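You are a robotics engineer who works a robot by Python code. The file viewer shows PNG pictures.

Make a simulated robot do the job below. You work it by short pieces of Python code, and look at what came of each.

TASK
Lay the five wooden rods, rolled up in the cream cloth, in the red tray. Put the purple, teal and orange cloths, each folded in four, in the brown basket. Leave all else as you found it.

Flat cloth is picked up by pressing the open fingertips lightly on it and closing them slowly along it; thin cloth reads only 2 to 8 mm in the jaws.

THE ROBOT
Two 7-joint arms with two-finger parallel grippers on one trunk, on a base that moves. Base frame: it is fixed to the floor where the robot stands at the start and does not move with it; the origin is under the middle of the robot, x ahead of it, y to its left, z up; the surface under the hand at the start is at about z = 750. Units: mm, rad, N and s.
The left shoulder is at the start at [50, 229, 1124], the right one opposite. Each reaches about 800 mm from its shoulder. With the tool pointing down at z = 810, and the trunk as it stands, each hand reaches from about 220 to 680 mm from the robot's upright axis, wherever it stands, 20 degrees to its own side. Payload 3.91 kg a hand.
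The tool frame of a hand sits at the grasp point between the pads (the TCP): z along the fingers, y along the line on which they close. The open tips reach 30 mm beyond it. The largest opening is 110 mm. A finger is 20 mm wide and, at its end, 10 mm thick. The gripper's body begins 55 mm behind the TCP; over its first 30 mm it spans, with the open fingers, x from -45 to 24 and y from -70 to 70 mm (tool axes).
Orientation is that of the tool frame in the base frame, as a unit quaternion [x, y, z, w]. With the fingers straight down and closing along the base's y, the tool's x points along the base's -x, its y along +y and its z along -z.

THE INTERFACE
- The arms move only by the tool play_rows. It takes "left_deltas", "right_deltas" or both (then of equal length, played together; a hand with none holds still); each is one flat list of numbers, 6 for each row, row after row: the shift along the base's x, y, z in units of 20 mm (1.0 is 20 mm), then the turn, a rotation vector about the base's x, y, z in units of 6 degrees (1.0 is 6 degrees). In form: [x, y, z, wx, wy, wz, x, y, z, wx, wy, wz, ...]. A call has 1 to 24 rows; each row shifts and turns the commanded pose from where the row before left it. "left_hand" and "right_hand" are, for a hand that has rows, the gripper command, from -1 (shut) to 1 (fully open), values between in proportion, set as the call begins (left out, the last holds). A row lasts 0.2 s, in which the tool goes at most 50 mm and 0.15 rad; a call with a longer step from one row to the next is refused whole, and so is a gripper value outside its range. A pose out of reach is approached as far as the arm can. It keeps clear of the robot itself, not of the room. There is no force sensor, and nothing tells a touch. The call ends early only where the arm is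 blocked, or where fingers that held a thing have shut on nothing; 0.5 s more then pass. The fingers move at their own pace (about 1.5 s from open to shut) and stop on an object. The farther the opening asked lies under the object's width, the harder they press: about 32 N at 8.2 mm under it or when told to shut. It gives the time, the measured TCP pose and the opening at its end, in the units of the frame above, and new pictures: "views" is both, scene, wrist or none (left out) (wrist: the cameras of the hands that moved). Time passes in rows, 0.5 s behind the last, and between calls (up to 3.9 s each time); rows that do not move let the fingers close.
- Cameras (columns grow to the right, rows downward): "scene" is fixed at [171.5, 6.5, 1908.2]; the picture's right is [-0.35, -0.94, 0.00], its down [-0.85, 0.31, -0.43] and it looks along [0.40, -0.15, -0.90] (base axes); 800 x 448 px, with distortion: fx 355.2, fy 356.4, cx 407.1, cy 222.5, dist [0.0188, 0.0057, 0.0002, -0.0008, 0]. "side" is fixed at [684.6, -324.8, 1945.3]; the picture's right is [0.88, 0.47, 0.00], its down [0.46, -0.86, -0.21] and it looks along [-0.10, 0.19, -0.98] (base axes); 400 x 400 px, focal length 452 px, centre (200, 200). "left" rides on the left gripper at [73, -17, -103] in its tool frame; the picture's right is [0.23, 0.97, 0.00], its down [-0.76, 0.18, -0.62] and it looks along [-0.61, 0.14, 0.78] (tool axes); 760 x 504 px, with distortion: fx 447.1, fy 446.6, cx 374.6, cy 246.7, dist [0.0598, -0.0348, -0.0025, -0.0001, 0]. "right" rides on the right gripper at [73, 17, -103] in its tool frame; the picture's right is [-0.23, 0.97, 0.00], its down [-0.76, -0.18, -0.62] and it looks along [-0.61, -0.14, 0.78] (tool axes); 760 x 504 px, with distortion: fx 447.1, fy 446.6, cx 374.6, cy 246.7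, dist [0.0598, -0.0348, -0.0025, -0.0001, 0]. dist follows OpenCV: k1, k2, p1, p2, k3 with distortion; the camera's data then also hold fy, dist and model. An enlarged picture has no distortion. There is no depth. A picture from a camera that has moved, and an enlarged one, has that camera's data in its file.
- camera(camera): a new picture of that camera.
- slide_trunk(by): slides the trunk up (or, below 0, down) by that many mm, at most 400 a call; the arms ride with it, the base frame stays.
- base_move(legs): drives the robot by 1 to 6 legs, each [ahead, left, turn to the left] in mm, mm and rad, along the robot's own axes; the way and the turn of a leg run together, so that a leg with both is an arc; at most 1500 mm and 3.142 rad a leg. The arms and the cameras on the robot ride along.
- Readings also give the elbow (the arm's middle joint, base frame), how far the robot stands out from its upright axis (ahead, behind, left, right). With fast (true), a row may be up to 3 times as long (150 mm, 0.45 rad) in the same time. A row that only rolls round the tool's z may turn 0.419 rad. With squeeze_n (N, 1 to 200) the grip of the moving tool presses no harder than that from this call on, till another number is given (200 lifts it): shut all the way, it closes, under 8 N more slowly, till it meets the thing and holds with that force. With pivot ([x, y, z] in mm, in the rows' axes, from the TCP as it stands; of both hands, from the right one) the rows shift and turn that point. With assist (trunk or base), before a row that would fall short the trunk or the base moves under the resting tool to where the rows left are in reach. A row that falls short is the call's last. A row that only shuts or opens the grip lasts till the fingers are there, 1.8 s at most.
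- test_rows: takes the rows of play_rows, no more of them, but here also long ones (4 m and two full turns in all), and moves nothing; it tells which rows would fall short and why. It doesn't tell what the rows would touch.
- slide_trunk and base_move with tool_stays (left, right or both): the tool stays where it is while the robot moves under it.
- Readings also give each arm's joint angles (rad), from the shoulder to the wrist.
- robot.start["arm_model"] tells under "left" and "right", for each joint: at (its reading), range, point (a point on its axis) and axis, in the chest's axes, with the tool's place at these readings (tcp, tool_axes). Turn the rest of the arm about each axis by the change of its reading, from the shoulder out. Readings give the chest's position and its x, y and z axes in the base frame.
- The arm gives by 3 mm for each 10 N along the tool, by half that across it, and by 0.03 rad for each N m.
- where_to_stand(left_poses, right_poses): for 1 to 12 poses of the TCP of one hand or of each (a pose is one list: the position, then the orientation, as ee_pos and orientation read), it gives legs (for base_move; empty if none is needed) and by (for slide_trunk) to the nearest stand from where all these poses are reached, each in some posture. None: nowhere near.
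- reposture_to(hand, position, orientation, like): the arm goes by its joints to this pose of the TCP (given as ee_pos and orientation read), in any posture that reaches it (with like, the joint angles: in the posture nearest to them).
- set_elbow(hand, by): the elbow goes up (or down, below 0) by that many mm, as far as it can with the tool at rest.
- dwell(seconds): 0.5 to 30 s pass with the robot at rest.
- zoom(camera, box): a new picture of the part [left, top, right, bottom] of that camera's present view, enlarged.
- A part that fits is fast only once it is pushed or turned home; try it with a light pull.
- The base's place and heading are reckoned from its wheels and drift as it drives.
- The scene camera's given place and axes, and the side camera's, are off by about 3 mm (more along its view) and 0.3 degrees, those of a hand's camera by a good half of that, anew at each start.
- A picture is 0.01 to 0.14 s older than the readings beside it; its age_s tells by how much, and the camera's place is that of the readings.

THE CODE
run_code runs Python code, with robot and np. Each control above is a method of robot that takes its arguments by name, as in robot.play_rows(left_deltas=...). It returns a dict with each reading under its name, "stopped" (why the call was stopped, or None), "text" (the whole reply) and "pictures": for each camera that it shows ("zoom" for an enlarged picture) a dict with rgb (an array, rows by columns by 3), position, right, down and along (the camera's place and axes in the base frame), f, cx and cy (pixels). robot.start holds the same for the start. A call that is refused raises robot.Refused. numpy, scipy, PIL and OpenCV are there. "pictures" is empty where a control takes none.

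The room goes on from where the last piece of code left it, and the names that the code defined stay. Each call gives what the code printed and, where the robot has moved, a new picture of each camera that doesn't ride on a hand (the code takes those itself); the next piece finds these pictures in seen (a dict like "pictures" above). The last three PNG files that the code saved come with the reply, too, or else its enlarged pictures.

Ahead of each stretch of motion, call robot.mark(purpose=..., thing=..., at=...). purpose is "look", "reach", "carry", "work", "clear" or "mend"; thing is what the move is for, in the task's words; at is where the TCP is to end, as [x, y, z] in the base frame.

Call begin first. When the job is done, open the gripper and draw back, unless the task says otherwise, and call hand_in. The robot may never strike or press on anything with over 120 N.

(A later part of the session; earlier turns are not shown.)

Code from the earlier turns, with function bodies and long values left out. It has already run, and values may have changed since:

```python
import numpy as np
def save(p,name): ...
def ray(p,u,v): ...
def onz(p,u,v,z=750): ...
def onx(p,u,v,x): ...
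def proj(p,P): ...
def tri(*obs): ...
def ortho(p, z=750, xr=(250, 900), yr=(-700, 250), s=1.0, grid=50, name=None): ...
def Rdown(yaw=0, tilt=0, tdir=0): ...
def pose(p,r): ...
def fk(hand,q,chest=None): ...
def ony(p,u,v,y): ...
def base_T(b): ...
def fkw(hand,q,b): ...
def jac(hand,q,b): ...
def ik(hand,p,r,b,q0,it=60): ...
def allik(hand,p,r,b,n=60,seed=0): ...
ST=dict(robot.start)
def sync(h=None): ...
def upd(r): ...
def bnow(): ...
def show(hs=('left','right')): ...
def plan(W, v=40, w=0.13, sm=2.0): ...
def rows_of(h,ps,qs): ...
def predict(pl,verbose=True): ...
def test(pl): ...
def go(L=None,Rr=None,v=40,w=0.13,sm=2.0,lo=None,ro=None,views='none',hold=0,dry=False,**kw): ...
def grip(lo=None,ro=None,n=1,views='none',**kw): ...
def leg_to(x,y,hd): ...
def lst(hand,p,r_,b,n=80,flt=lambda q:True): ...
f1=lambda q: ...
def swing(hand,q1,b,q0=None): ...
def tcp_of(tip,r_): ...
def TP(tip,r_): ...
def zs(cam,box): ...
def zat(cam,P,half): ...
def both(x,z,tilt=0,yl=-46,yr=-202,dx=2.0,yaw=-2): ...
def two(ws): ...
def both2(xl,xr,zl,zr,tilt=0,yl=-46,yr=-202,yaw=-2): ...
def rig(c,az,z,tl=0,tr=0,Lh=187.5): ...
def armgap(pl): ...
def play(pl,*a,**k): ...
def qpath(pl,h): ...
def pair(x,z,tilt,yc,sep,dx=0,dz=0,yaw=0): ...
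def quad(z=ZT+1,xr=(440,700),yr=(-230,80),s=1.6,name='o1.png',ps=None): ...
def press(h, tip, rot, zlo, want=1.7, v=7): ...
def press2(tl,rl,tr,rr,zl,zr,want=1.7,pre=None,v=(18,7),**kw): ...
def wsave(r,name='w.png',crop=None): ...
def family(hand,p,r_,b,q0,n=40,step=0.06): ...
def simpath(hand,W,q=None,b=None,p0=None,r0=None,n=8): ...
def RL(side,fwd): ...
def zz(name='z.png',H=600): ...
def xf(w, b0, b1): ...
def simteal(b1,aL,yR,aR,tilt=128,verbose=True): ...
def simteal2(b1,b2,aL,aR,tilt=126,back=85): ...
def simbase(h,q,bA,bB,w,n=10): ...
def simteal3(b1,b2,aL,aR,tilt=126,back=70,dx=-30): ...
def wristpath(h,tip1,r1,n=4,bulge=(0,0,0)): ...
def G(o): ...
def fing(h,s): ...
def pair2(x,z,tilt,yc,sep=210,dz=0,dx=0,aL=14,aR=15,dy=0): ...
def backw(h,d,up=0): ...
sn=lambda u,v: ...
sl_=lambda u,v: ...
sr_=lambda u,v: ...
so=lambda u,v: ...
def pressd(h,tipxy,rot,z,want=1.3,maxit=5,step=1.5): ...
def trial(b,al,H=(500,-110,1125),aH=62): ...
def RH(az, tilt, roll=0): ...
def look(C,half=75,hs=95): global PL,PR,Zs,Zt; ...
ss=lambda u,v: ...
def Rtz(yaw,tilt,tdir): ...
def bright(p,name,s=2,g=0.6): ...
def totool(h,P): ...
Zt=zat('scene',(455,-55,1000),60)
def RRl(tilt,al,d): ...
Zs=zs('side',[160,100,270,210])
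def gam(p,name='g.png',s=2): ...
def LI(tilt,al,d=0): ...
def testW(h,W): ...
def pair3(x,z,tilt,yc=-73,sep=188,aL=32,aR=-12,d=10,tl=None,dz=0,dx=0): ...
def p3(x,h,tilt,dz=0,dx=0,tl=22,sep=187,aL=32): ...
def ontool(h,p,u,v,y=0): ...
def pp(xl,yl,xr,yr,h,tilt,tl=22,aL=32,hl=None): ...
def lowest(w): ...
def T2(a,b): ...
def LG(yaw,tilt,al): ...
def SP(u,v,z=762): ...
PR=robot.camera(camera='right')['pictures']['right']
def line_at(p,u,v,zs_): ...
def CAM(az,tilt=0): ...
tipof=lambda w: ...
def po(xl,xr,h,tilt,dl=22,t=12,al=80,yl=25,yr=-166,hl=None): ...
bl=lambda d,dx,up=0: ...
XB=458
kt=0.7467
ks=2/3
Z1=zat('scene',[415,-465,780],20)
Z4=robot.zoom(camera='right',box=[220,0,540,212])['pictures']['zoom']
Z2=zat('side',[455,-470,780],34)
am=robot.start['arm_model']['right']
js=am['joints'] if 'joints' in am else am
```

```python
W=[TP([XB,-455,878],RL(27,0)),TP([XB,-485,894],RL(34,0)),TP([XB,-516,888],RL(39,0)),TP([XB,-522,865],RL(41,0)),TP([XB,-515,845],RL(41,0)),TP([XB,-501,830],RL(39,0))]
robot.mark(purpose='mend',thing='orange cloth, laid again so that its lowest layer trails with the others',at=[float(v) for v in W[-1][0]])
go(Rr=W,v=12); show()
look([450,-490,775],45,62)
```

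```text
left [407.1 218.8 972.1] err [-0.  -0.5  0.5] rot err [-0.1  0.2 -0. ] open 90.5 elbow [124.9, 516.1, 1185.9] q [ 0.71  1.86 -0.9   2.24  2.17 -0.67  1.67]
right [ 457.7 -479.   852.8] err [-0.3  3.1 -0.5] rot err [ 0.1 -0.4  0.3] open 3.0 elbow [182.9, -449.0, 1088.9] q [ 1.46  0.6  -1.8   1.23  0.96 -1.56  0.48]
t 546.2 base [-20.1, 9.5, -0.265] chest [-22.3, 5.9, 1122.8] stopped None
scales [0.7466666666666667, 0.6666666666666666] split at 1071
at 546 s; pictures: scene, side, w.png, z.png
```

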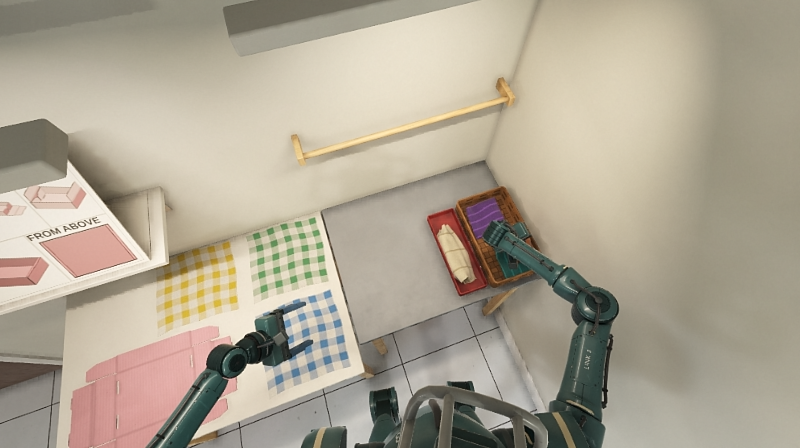

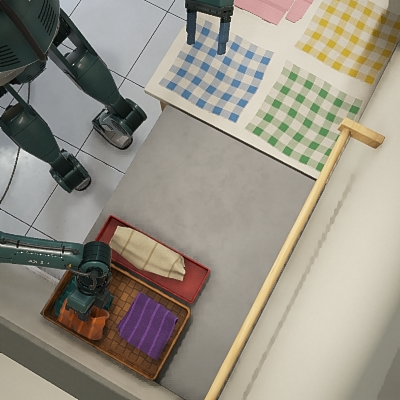

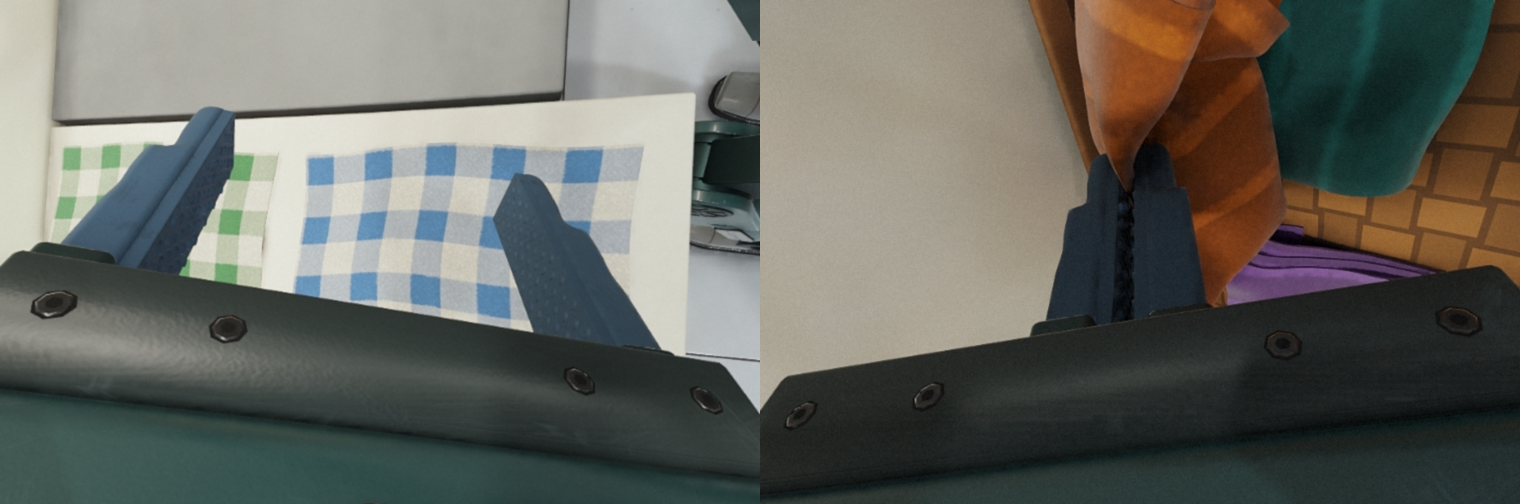

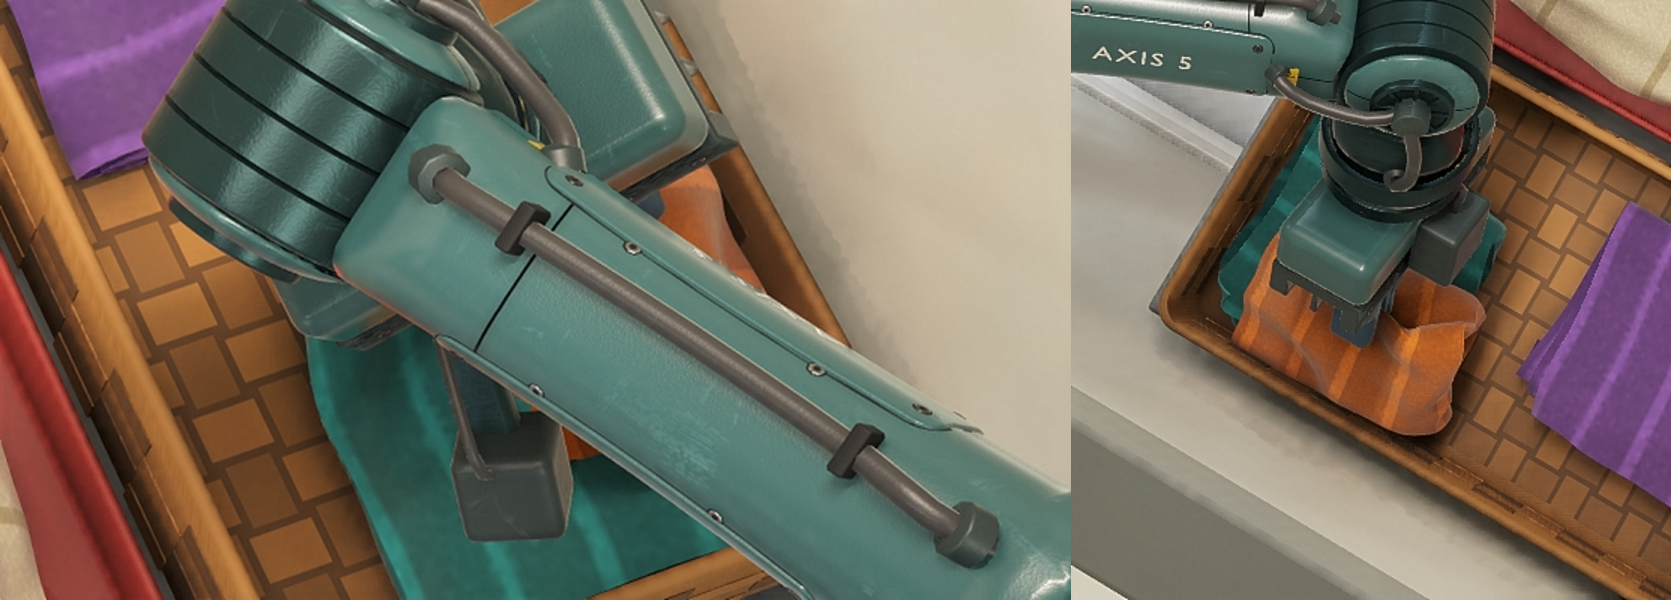

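```python
W=[TP([XB,-470,825],RL(30,0)),TP([XB,-436,821],RL(20,0))]
robot.mark(purpose='carry',thing='orange cloth, folded in four, into the brown basket',at=[float(v) for v in TP([XB,-399,790],RL(10,0))[0]])
go(Rr=W,v=11); show()
look([450,-480,775],45,62)
```

```text
left [407.  218.7 972.4] err [-0.1 -0.6  0.8] rot err [-0.1  0.1  0.1] open 90.5 elbow [126.1, 516.0, 1189.3] q [ 0.71  1.86 -0.91  2.24  2.17 -0.66  1.66]
right [ 457.3 -423.5  848.6] err [-0.7  2.2 -0.6] rot err [-0.  -0.2  0. ] open 3.0 elbow [176.9, -452.8, 1086.3] q [ 1.42  0.62 -1.65  1.26  1.18 -1.52  0.44]
t 548.3 base [-20.1, 9.5, -0.265] chest [-22.2, 5.9, 1125.7] stopped None
scales [0.7466666666666667, 0.6666666666666666] split at 1071
at 548 s; pictures: scene, side, w.png, z.png
```

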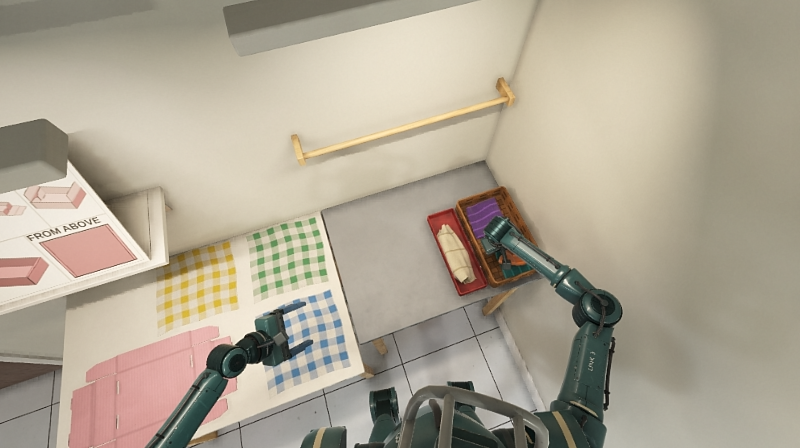

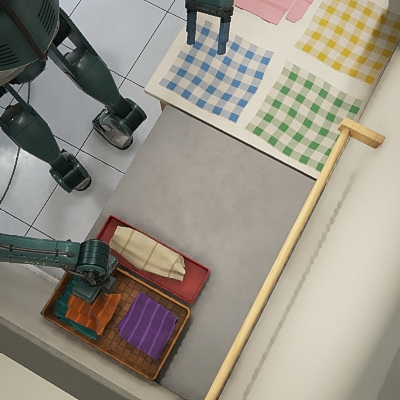

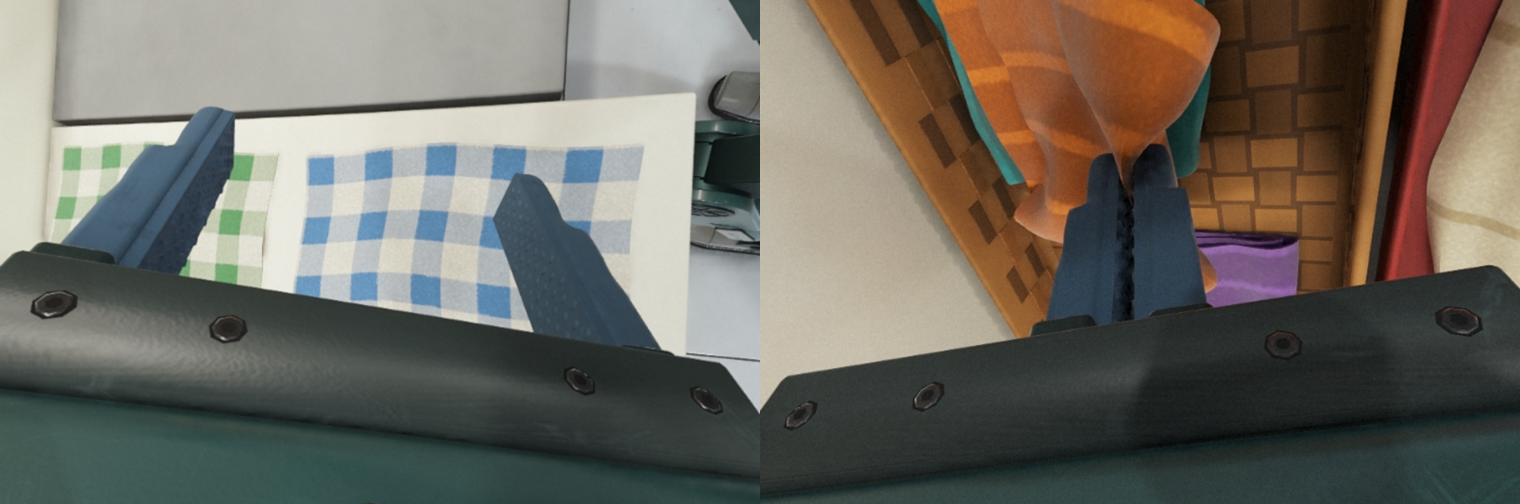

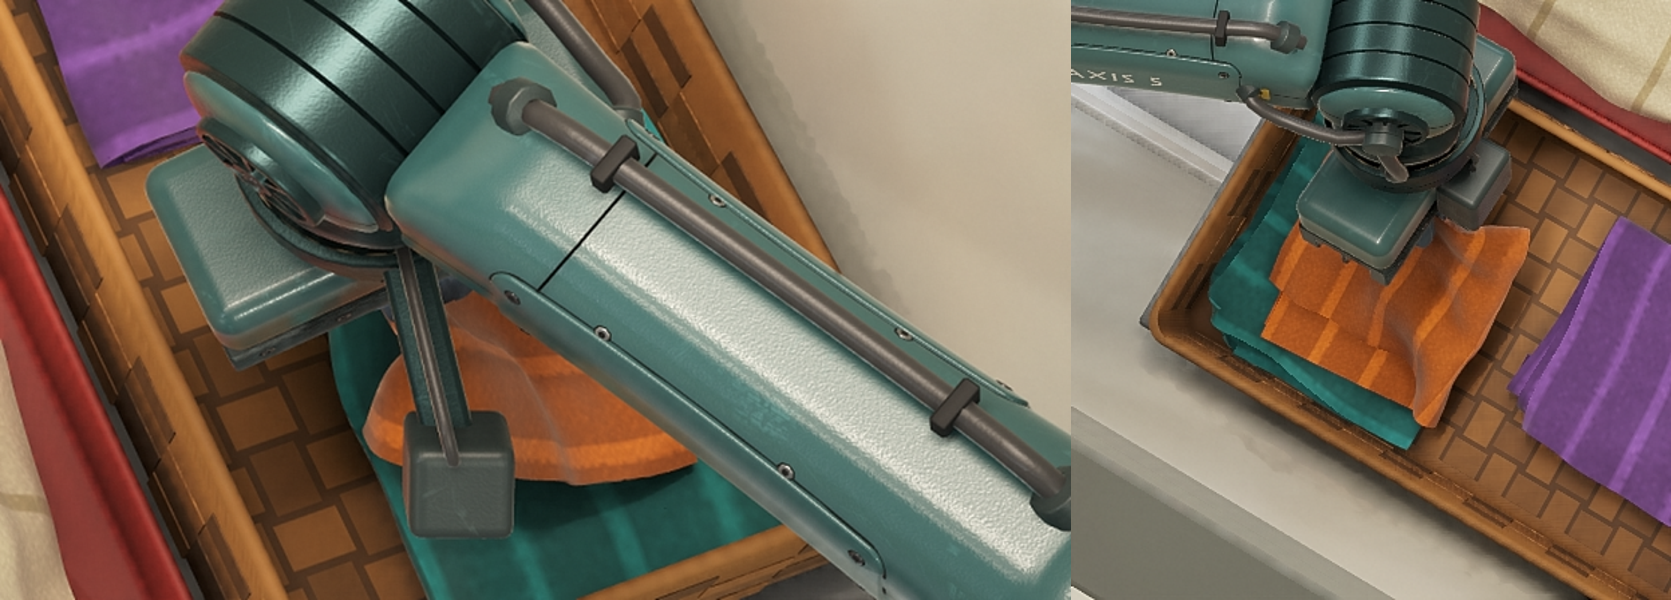

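```python
Z1=zat('scene',[415,-465,780],20); gam(Z1,'a.png',1.8)
Z4=robot.zoom(camera='right',box=[160,0,540,252])['pictures']['zoom']; gam(Z4,'b.png',1.6)
Z2=zat('side',[455,-475,780],34); gam(Z2,'c.png',2.4)
print('C3',tri((Zt,692*kt,465*kt),(Zs,(1270-1071)*ks,278*ks)))
print('C4',onz(Zs,(1260-1071)*ks,335*ks,770))
```

```text
C3 (array([ 394.3, -497.5,  773.8]), [1.9, 1.9])
C4 [ 405.23 -523.56  770.  ]
at 548 s; pictures: a.png, b.png, c.png
```

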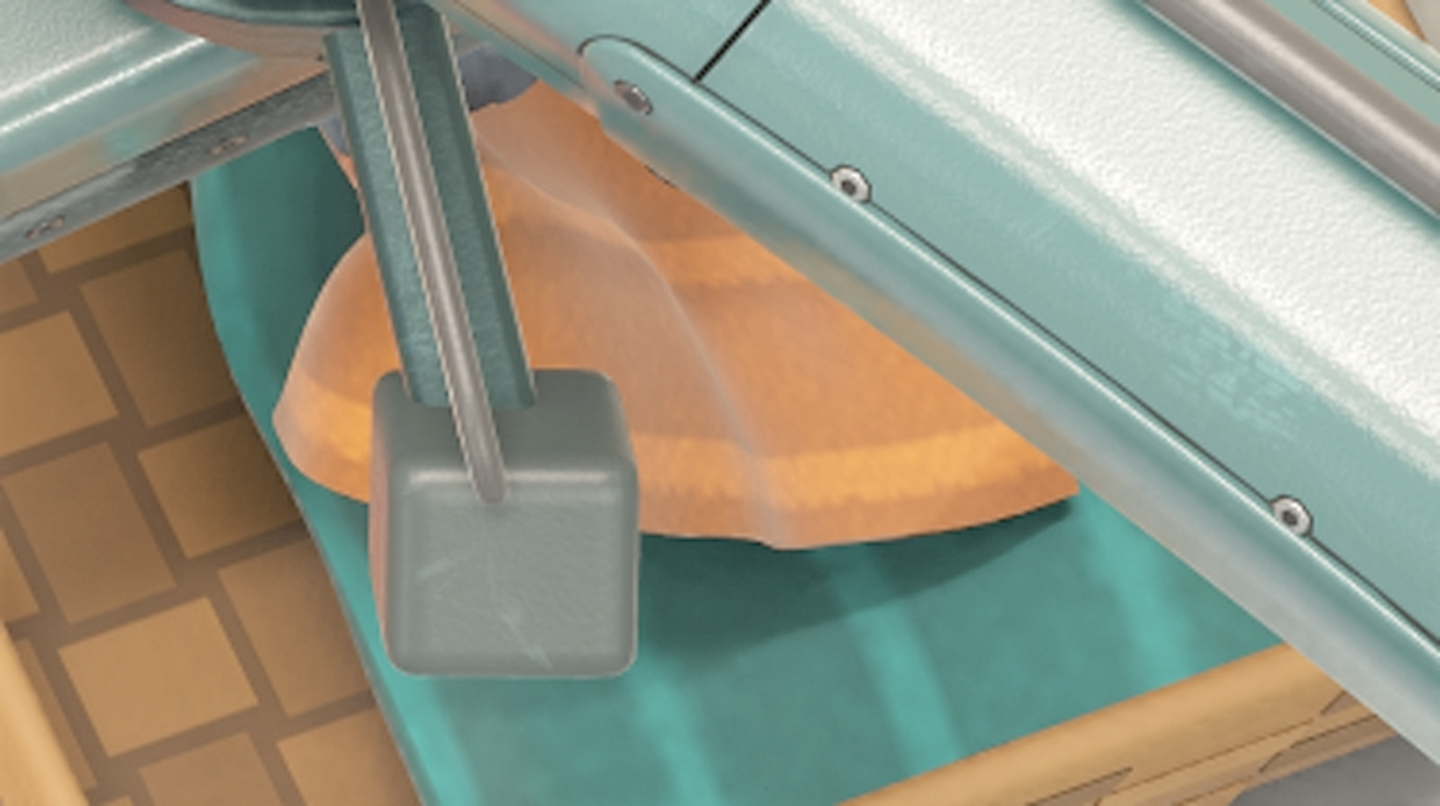

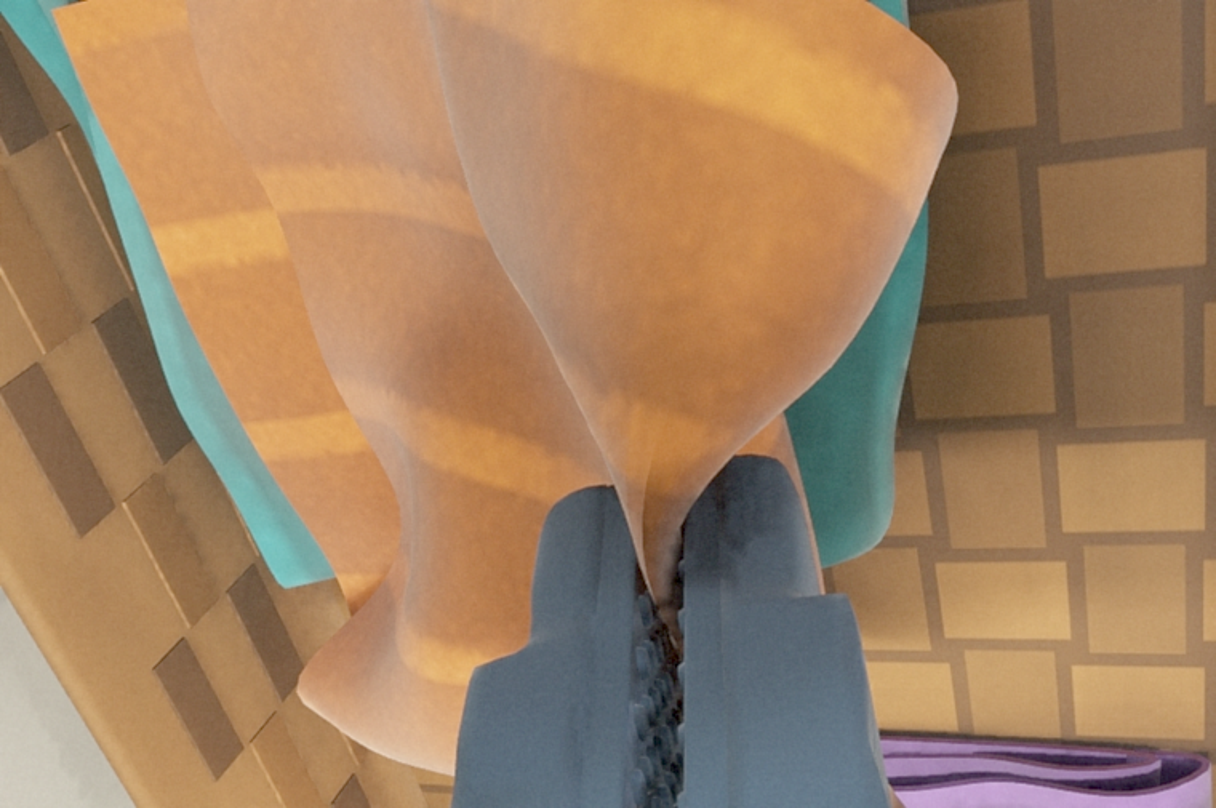

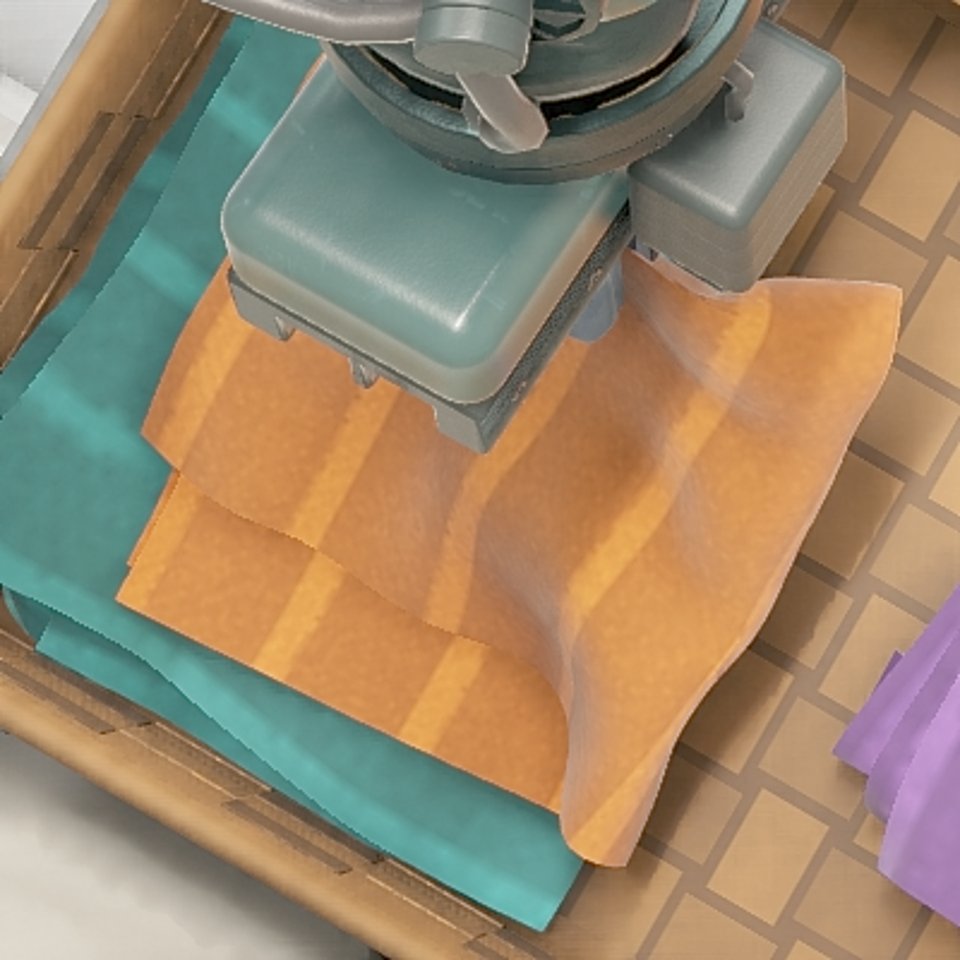

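```python
W=[TP([XB,-416,808],RL(15,0)),TP([XB,-404,788],RL(12,0))]
go(Rr=W,v=9); show()
look([450,-470,775],45,62)
```

```text
left [407.1 218.8 972.2] err [-0.  -0.5  0.6] rot err [-0.1  0.1  0.1] open 90.5 elbow [126.1, 516.0, 1189.3] q [ 0.71  1.86 -0.91  2.24  2.17 -0.66  1.66]
right [ 457.9 -395.4  816.9] err [-0.1  2.4 -0.4] rot err [ 0.1 -0.1  0. ] open 3.0 elbow [178.0, -448.0, 1066.0] q [ 1.35  0.6  -1.6   1.23  1.25 -1.45  0.42]
t 550.0 base [-20.1, 9.5, -0.265] chest [-22.1, 6.0, 1125.5] stopped None
scales [0.7466666666666667, 0.6666666666666666] split at 1071
at 550 s; pictures: scene, side, w.png, z.png
```

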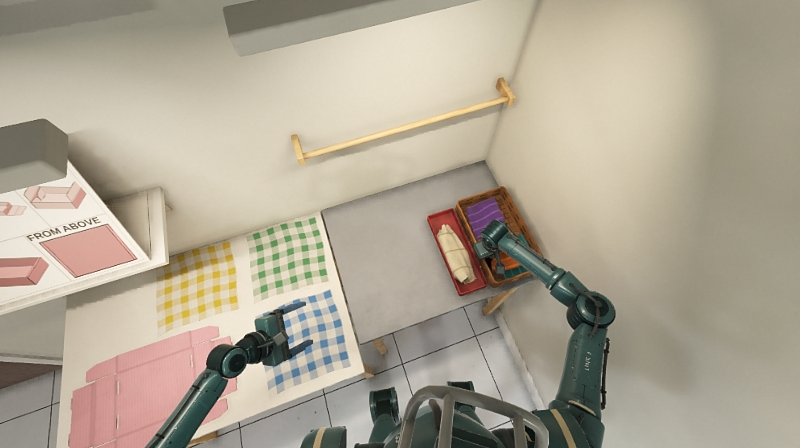

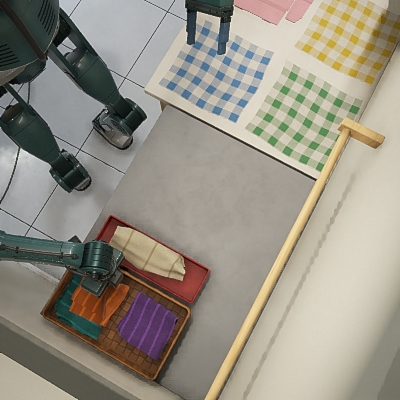

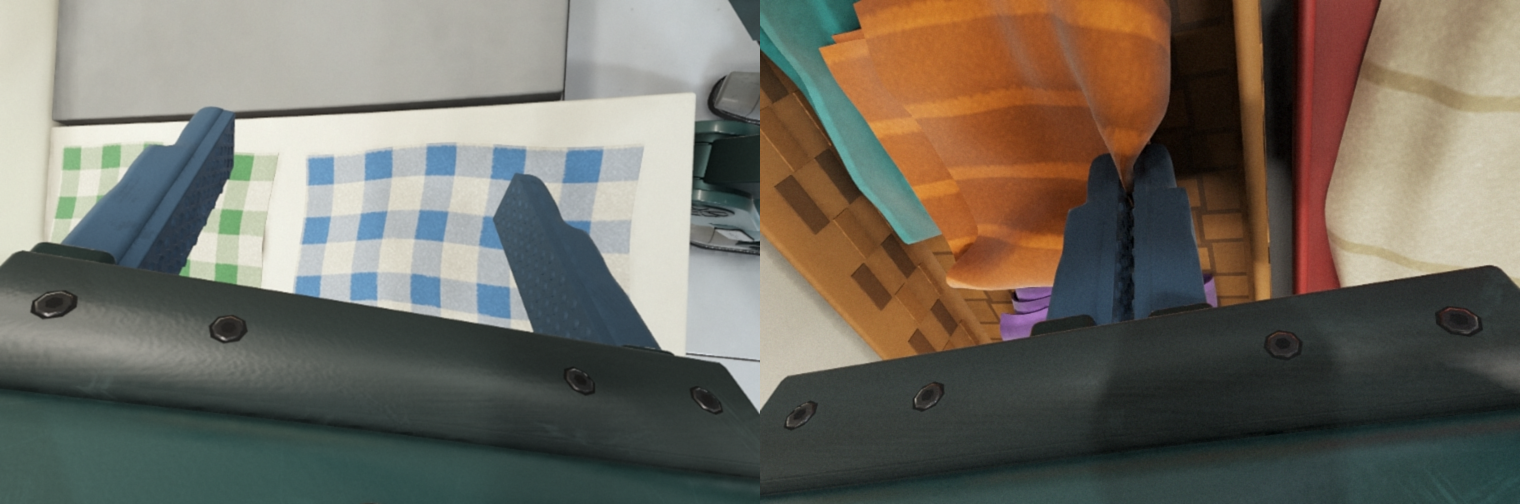

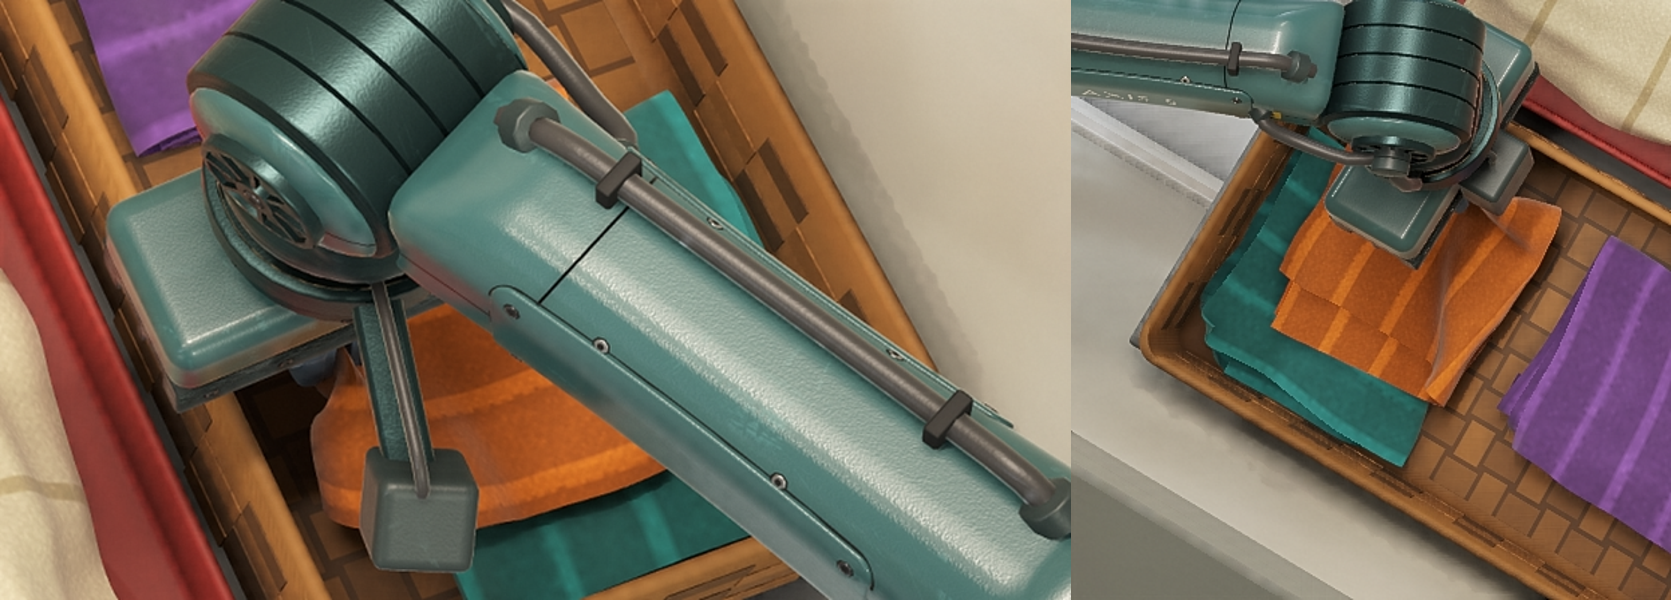

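```python
Z4=robot.zoom(camera='right',box=[20,0,200,120])['pictures']['zoom']; gam(Z4,'b.png',1.6)
Z2=zat('side',[450,-465,775],34); gam(Z2,'c.png',2.4)
for n,(u,v) in dict(C4=(60,49),C1=(73,37),C3=(95,5)).items(): print(n,onz(PR,u,v,770).round(0))
```

```text
C4 [ 406. -512.  770.]
C1 [ 403. -504.  770.]
C3 [ 396. -488.  770.]
at 550 s; pictures: b.png, c.png
```

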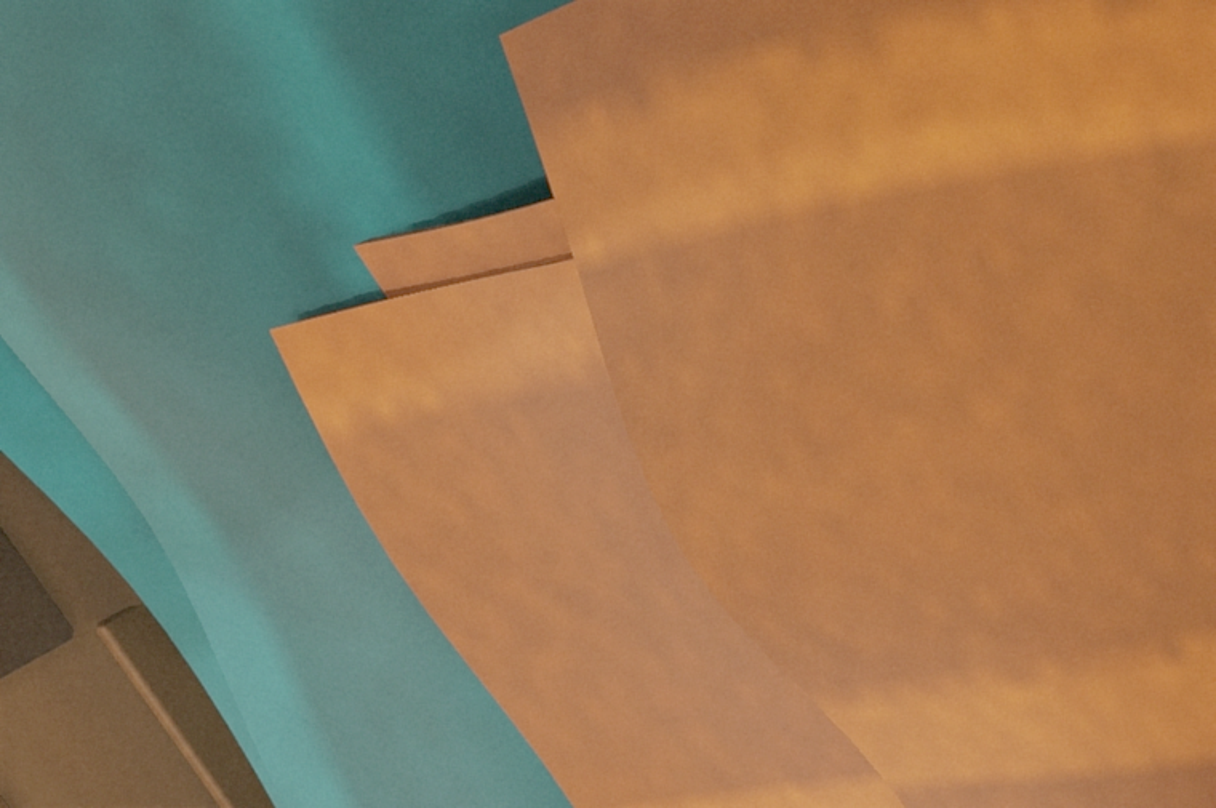

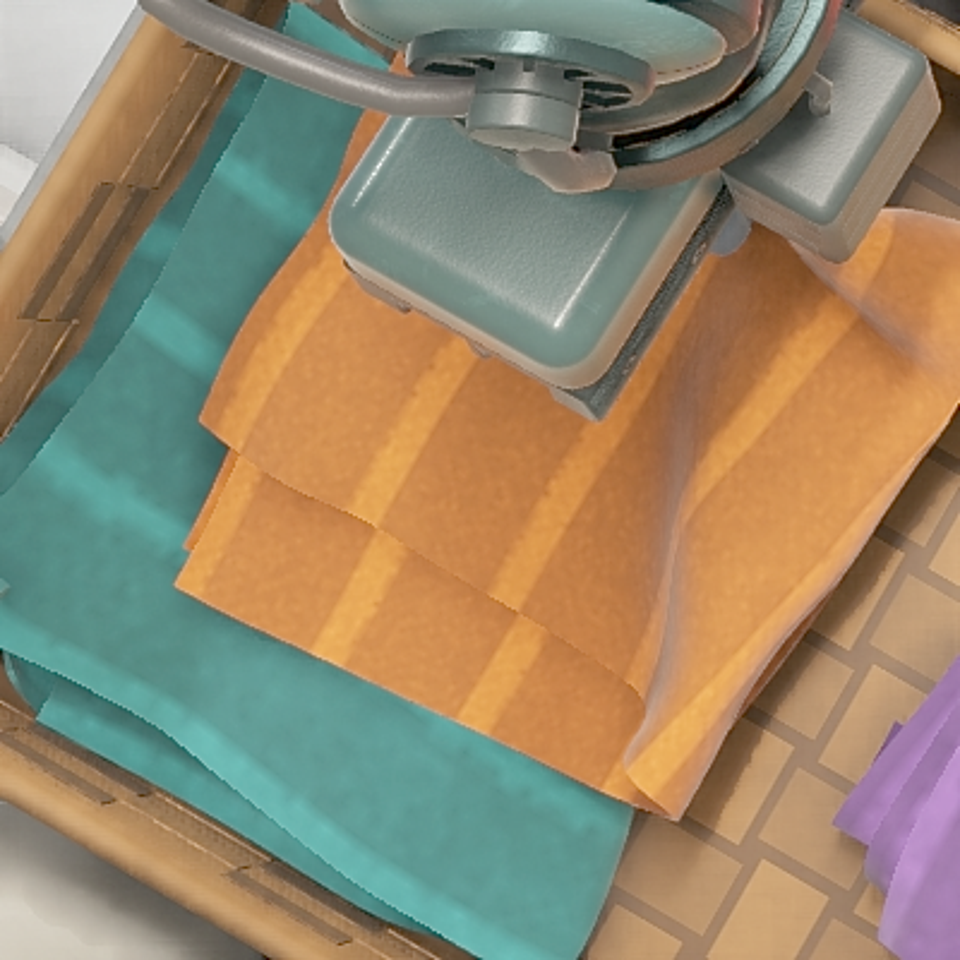

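```python
W=[TP([XB,-398,810],RL(12,0)),TP([XB,-386,845],RL(13,1)),TP([450,-330,890],RL(15,8))]
go(Rr=W,v=14,dry=True)
robot.mark(purpose='clear',thing='orange cloth',at=[float(v) for v in W[-1][0]])
grip(ro=14,n=2); print(ST['right_opening'] if 'right_opening' in ST else [k for k in ST])
go(Rr=W,v=14); show()
look([470,-460,775],50,66)
```

```text
pred right rows 12 q [ 1.5   0.62 -1.55  1.59  1.23 -1.62  0.72] elbow [ 180. -454. 1107.] min y -455.0 max err 0.0
test: every row is in reach
13.9
left [407.1 218.8 972.1] err [-0.  -0.5  0.5] rot err [-0.1  0.1  0.1] open 90.5 elbow [124.8, 515.9, 1185.0] q [ 0.72  1.86 -0.9   2.24  2.18 -0.67  1.67]
right [ 445.3 -318.9  918. ] err [-0.7  3.3 -0.7] rot err [-0.1 -0.1  0.2] open 13.9 elbow [181.0, -453.0, 1108.9] q [ 1.52  0.61 -1.57  1.6   1.24 -1.61  0.74]
t 553.6 base [-20.1, 9.5, -0.265] chest [-22.3, 5.7, 1121.9] stopped None
scales [0.7466666666666667, 0.6666666666666666] split at 1071
at 554 s; pictures: scene, side, w.png, z.png
```

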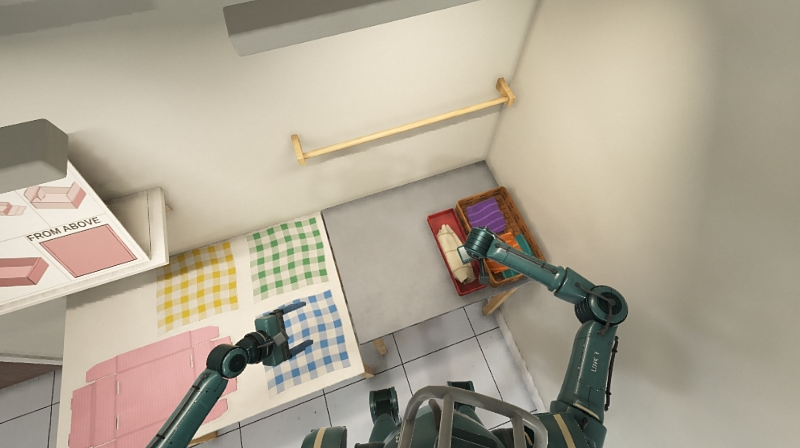

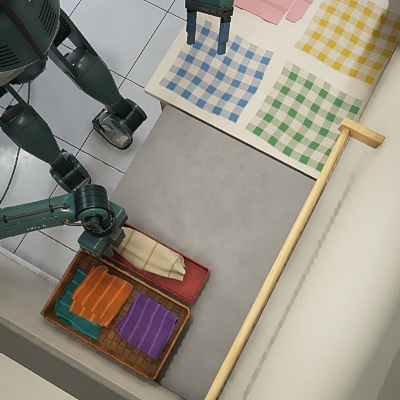

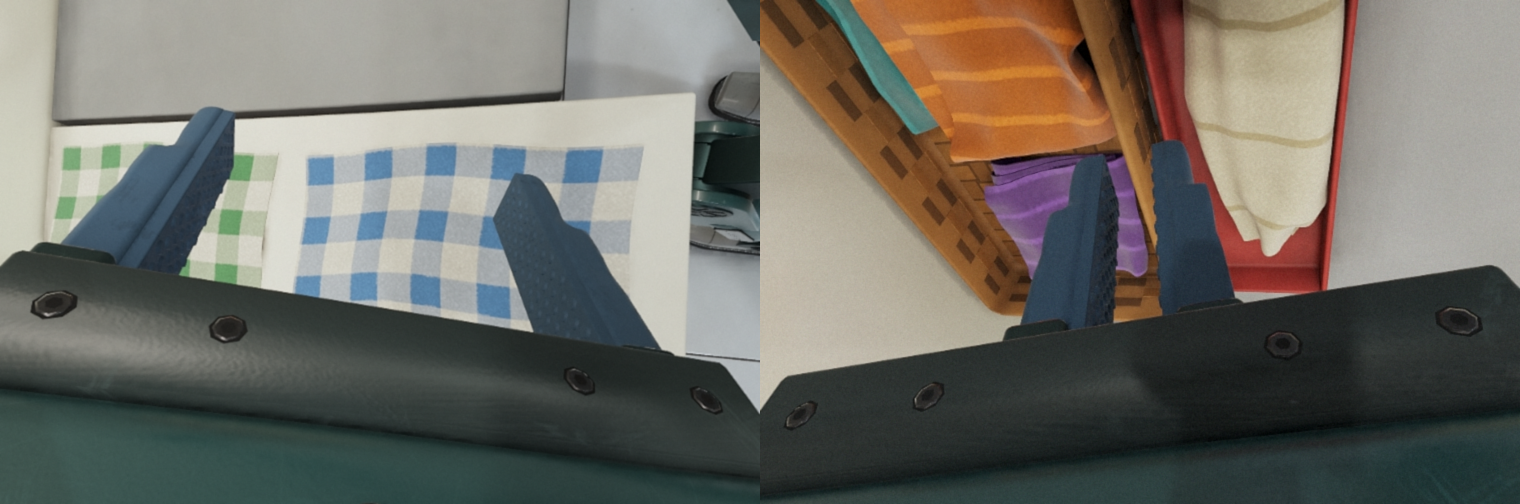

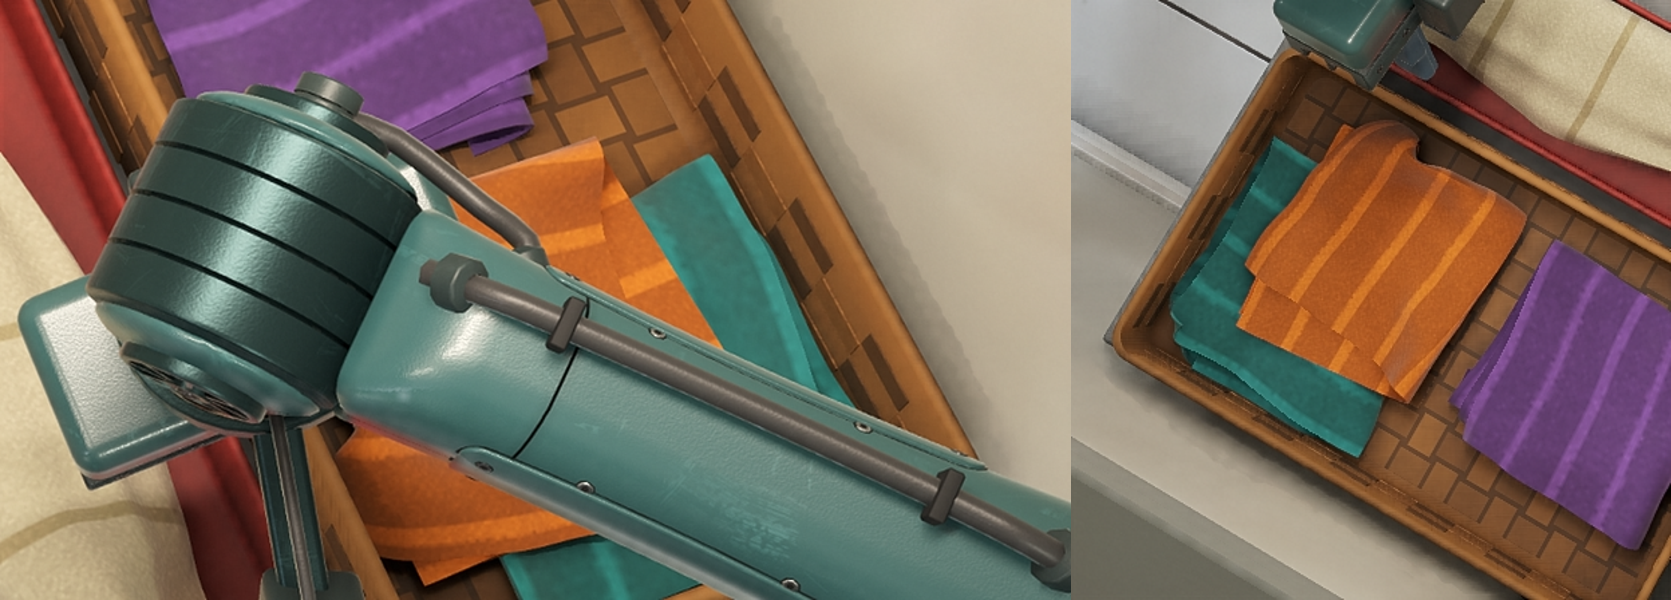

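```python
Z1=zat('scene',[410,-420,770],20); gam(Z1,'a.png',1.8)
Z2=zat('side',[450,-440,775],34); gam(Z2,'c.png',2.4)
Z4=robot.zoom(camera='right',box=[90,0,420,218])['pictures']['zoom']; gam(Z4,'b.png',1.6)
print(tri((Zt,422*kt,586*kt),(Zs,(1343-1071)*ks,125*ks)))
```

```text
(array([ 401.1, -385.2,  768.2]), [1.5, 1.5])
at 554 s; pictures: a.png, c.png, b.png
```

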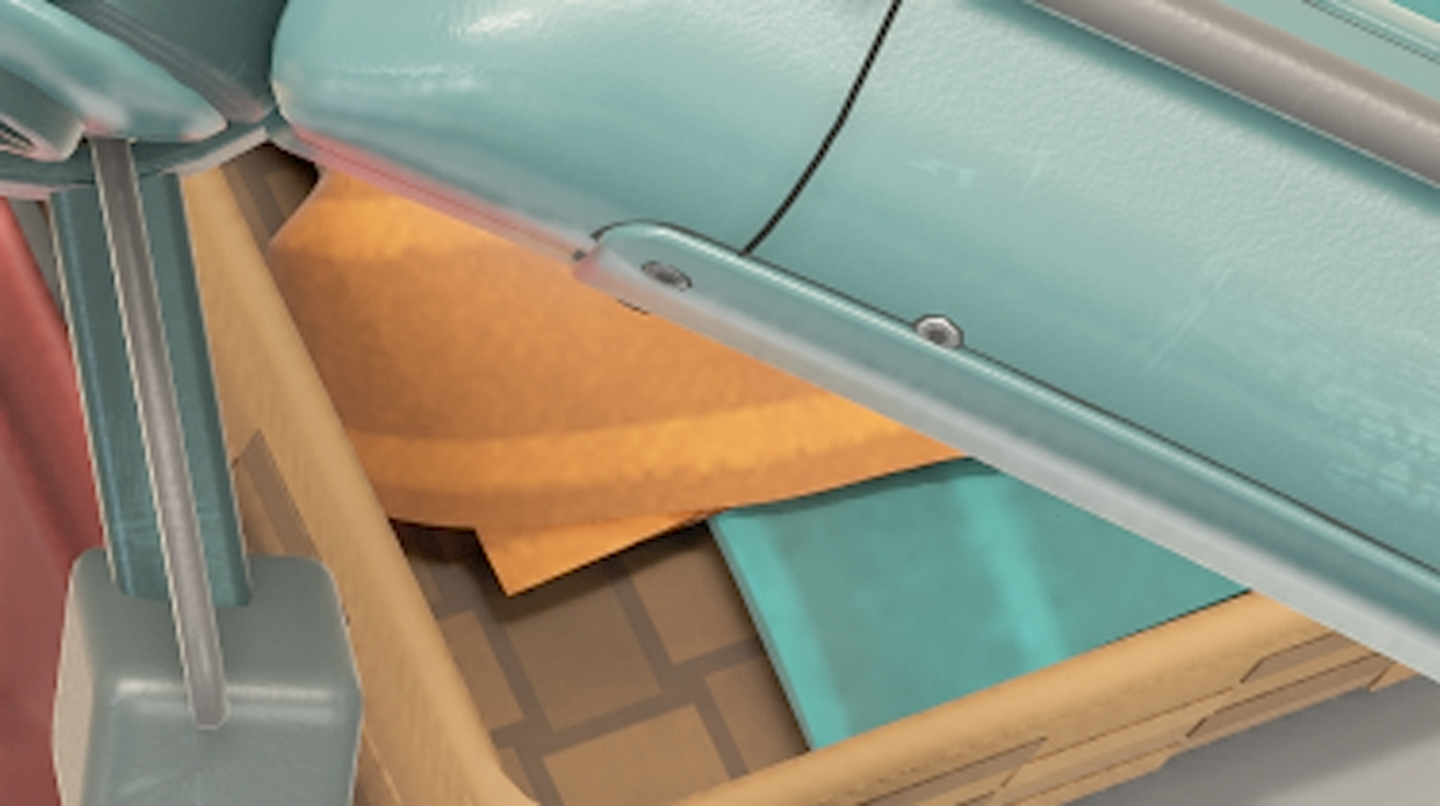

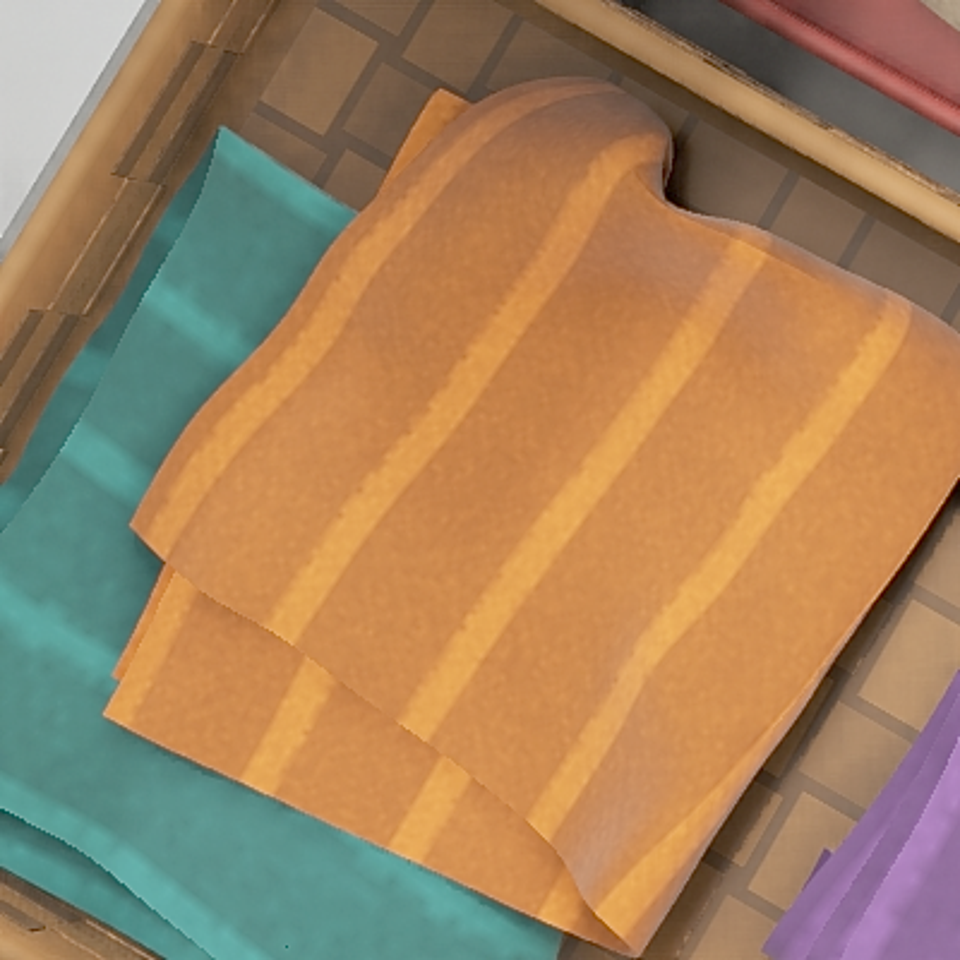

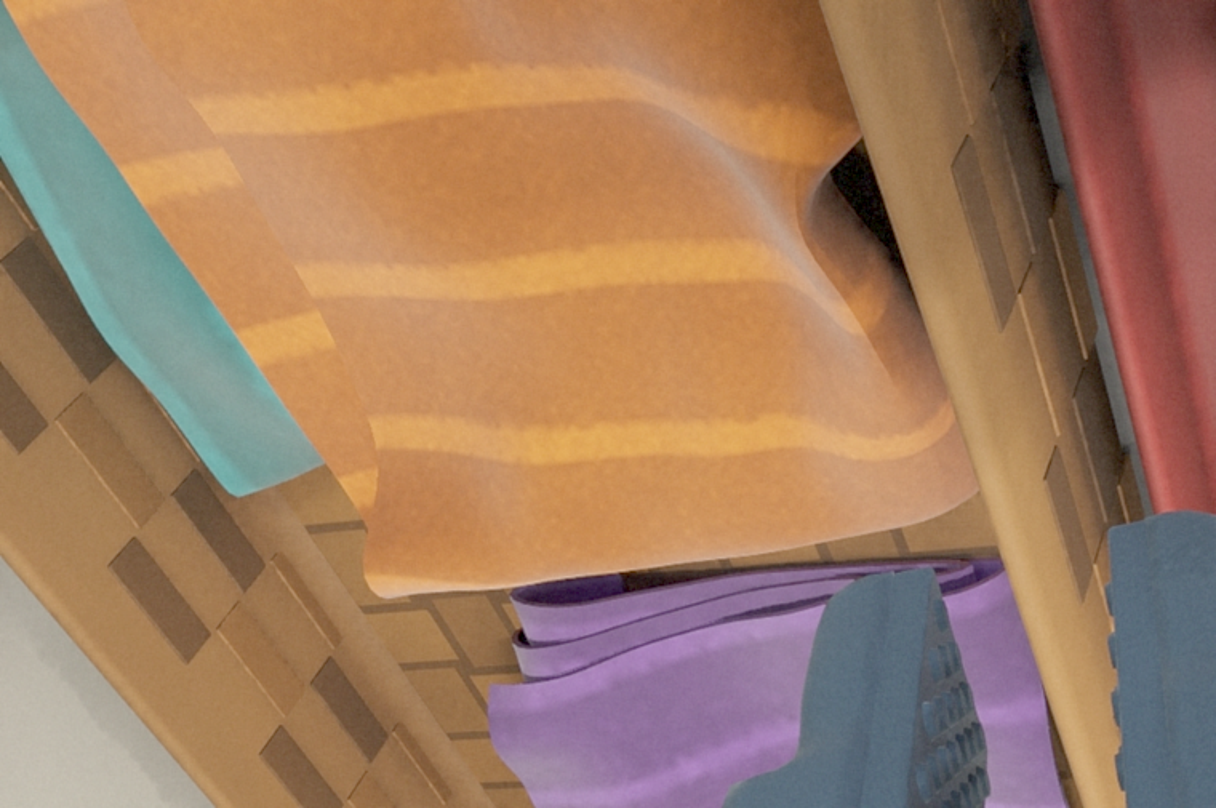

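```python
def curveh(pa,ptsa,sa,pb,ptsb,sb):
    B=np.array(ptsb,float); t=np.linspace(0,len(B)-1,400)
    Bi=np.stack([np.interp(t,range(len(B)),B[:,k]) for k in (0,1)],1)/sb
    for u,v in ptsa:
        best=None
        for z in np.arange(750,815,0.5):
            P=onz(pa,u/sa,v/sa,z)+np.array([0,-4,0]); q=np.array(proj(pb,P)); d=np.linalg.norm(Bi-q,axis=1).min()
            if best is None or d<best[0]: best=(d,P)
        print((u,v),best[1].round(0),round(best[0],1))
print('stripe2'); curveh(Z2,[(290,615),(340,520),(430,410),(520,280),(570,210),(600,175),(625,150)],2.4,Z4,[(200,115),(400,103),(560,83),(640,88),(720,125),(800,150),(850,145)],1.6)
print('stripe3'); curveh(Z2,[(425,715),(500,600),(600,465),(690,340),(740,265)],2.4,Z4,[(305,280),(480,282),(620,262),(770,255),(820,295),(860,325)],1.6)
print('stripe4'); curveh(Z2,[(550,820),(640,665),(760,500),(850,385),(890,325)],2.4,Z4,[(375,432),(480,435),(540,447),(700,437),(800,432),(870,447),(940,420)],1.6)
print('stripe1'); curveh(Z2,[(330,320),(380,240),(440,175),(500,125),(540,100)],2.4,Z1,[(350,450),(480,462),(640,445),(780,420),(850,412)],1.8)
```

```text
stripe2
(290, 615) [ 429. -479.  775.] 0.6
(340, 520) [ 429. -460.  780.] 0.4
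(430, 410) [ 432. -437.  776.] 0.7
(520, 280) [ 436. -409.  780.] 0.4
(570, 210) [ 439. -393.  789.] 0.3
(600, 175) [ 441. -385.  792.] 0.6
(625, 150) [ 443. -380.  791.] 0.7
stripe3
(425, 715) [ 458. -483.  771.] 0.7
(500, 600) [ 460. -459.  774.] 0.3
(600, 465) [ 463. -431.  770.] 0.4
(690, 340) [ 466. -404.  772.] 0.3
(740, 265) [ 470. -388.  786.] 0.6
stripe4
(550, 820) [ 488. -488.  772.] 0.3
(640, 665) [ 489. -457.  779.] 0.8
(760, 500) [ 493. -422.  776.] 0.4
(850, 385) [ 497. -397.  777.] 0.4
(890, 325) [ 497. -385.  772.] 6.7
stripe1
(330, 320) [ 407. -432.  769.] 0.4
(380, 240) [ 408. -415.  774.] 0.4
(440, 175) [ 412. -400.  774.] 0.2
(500, 125) [ 416. -387.  772.] 0.1
(540, 100) [ 420. -380.  771.] 0.4
at 554 s; pictures: none, as the robot has not moved
```

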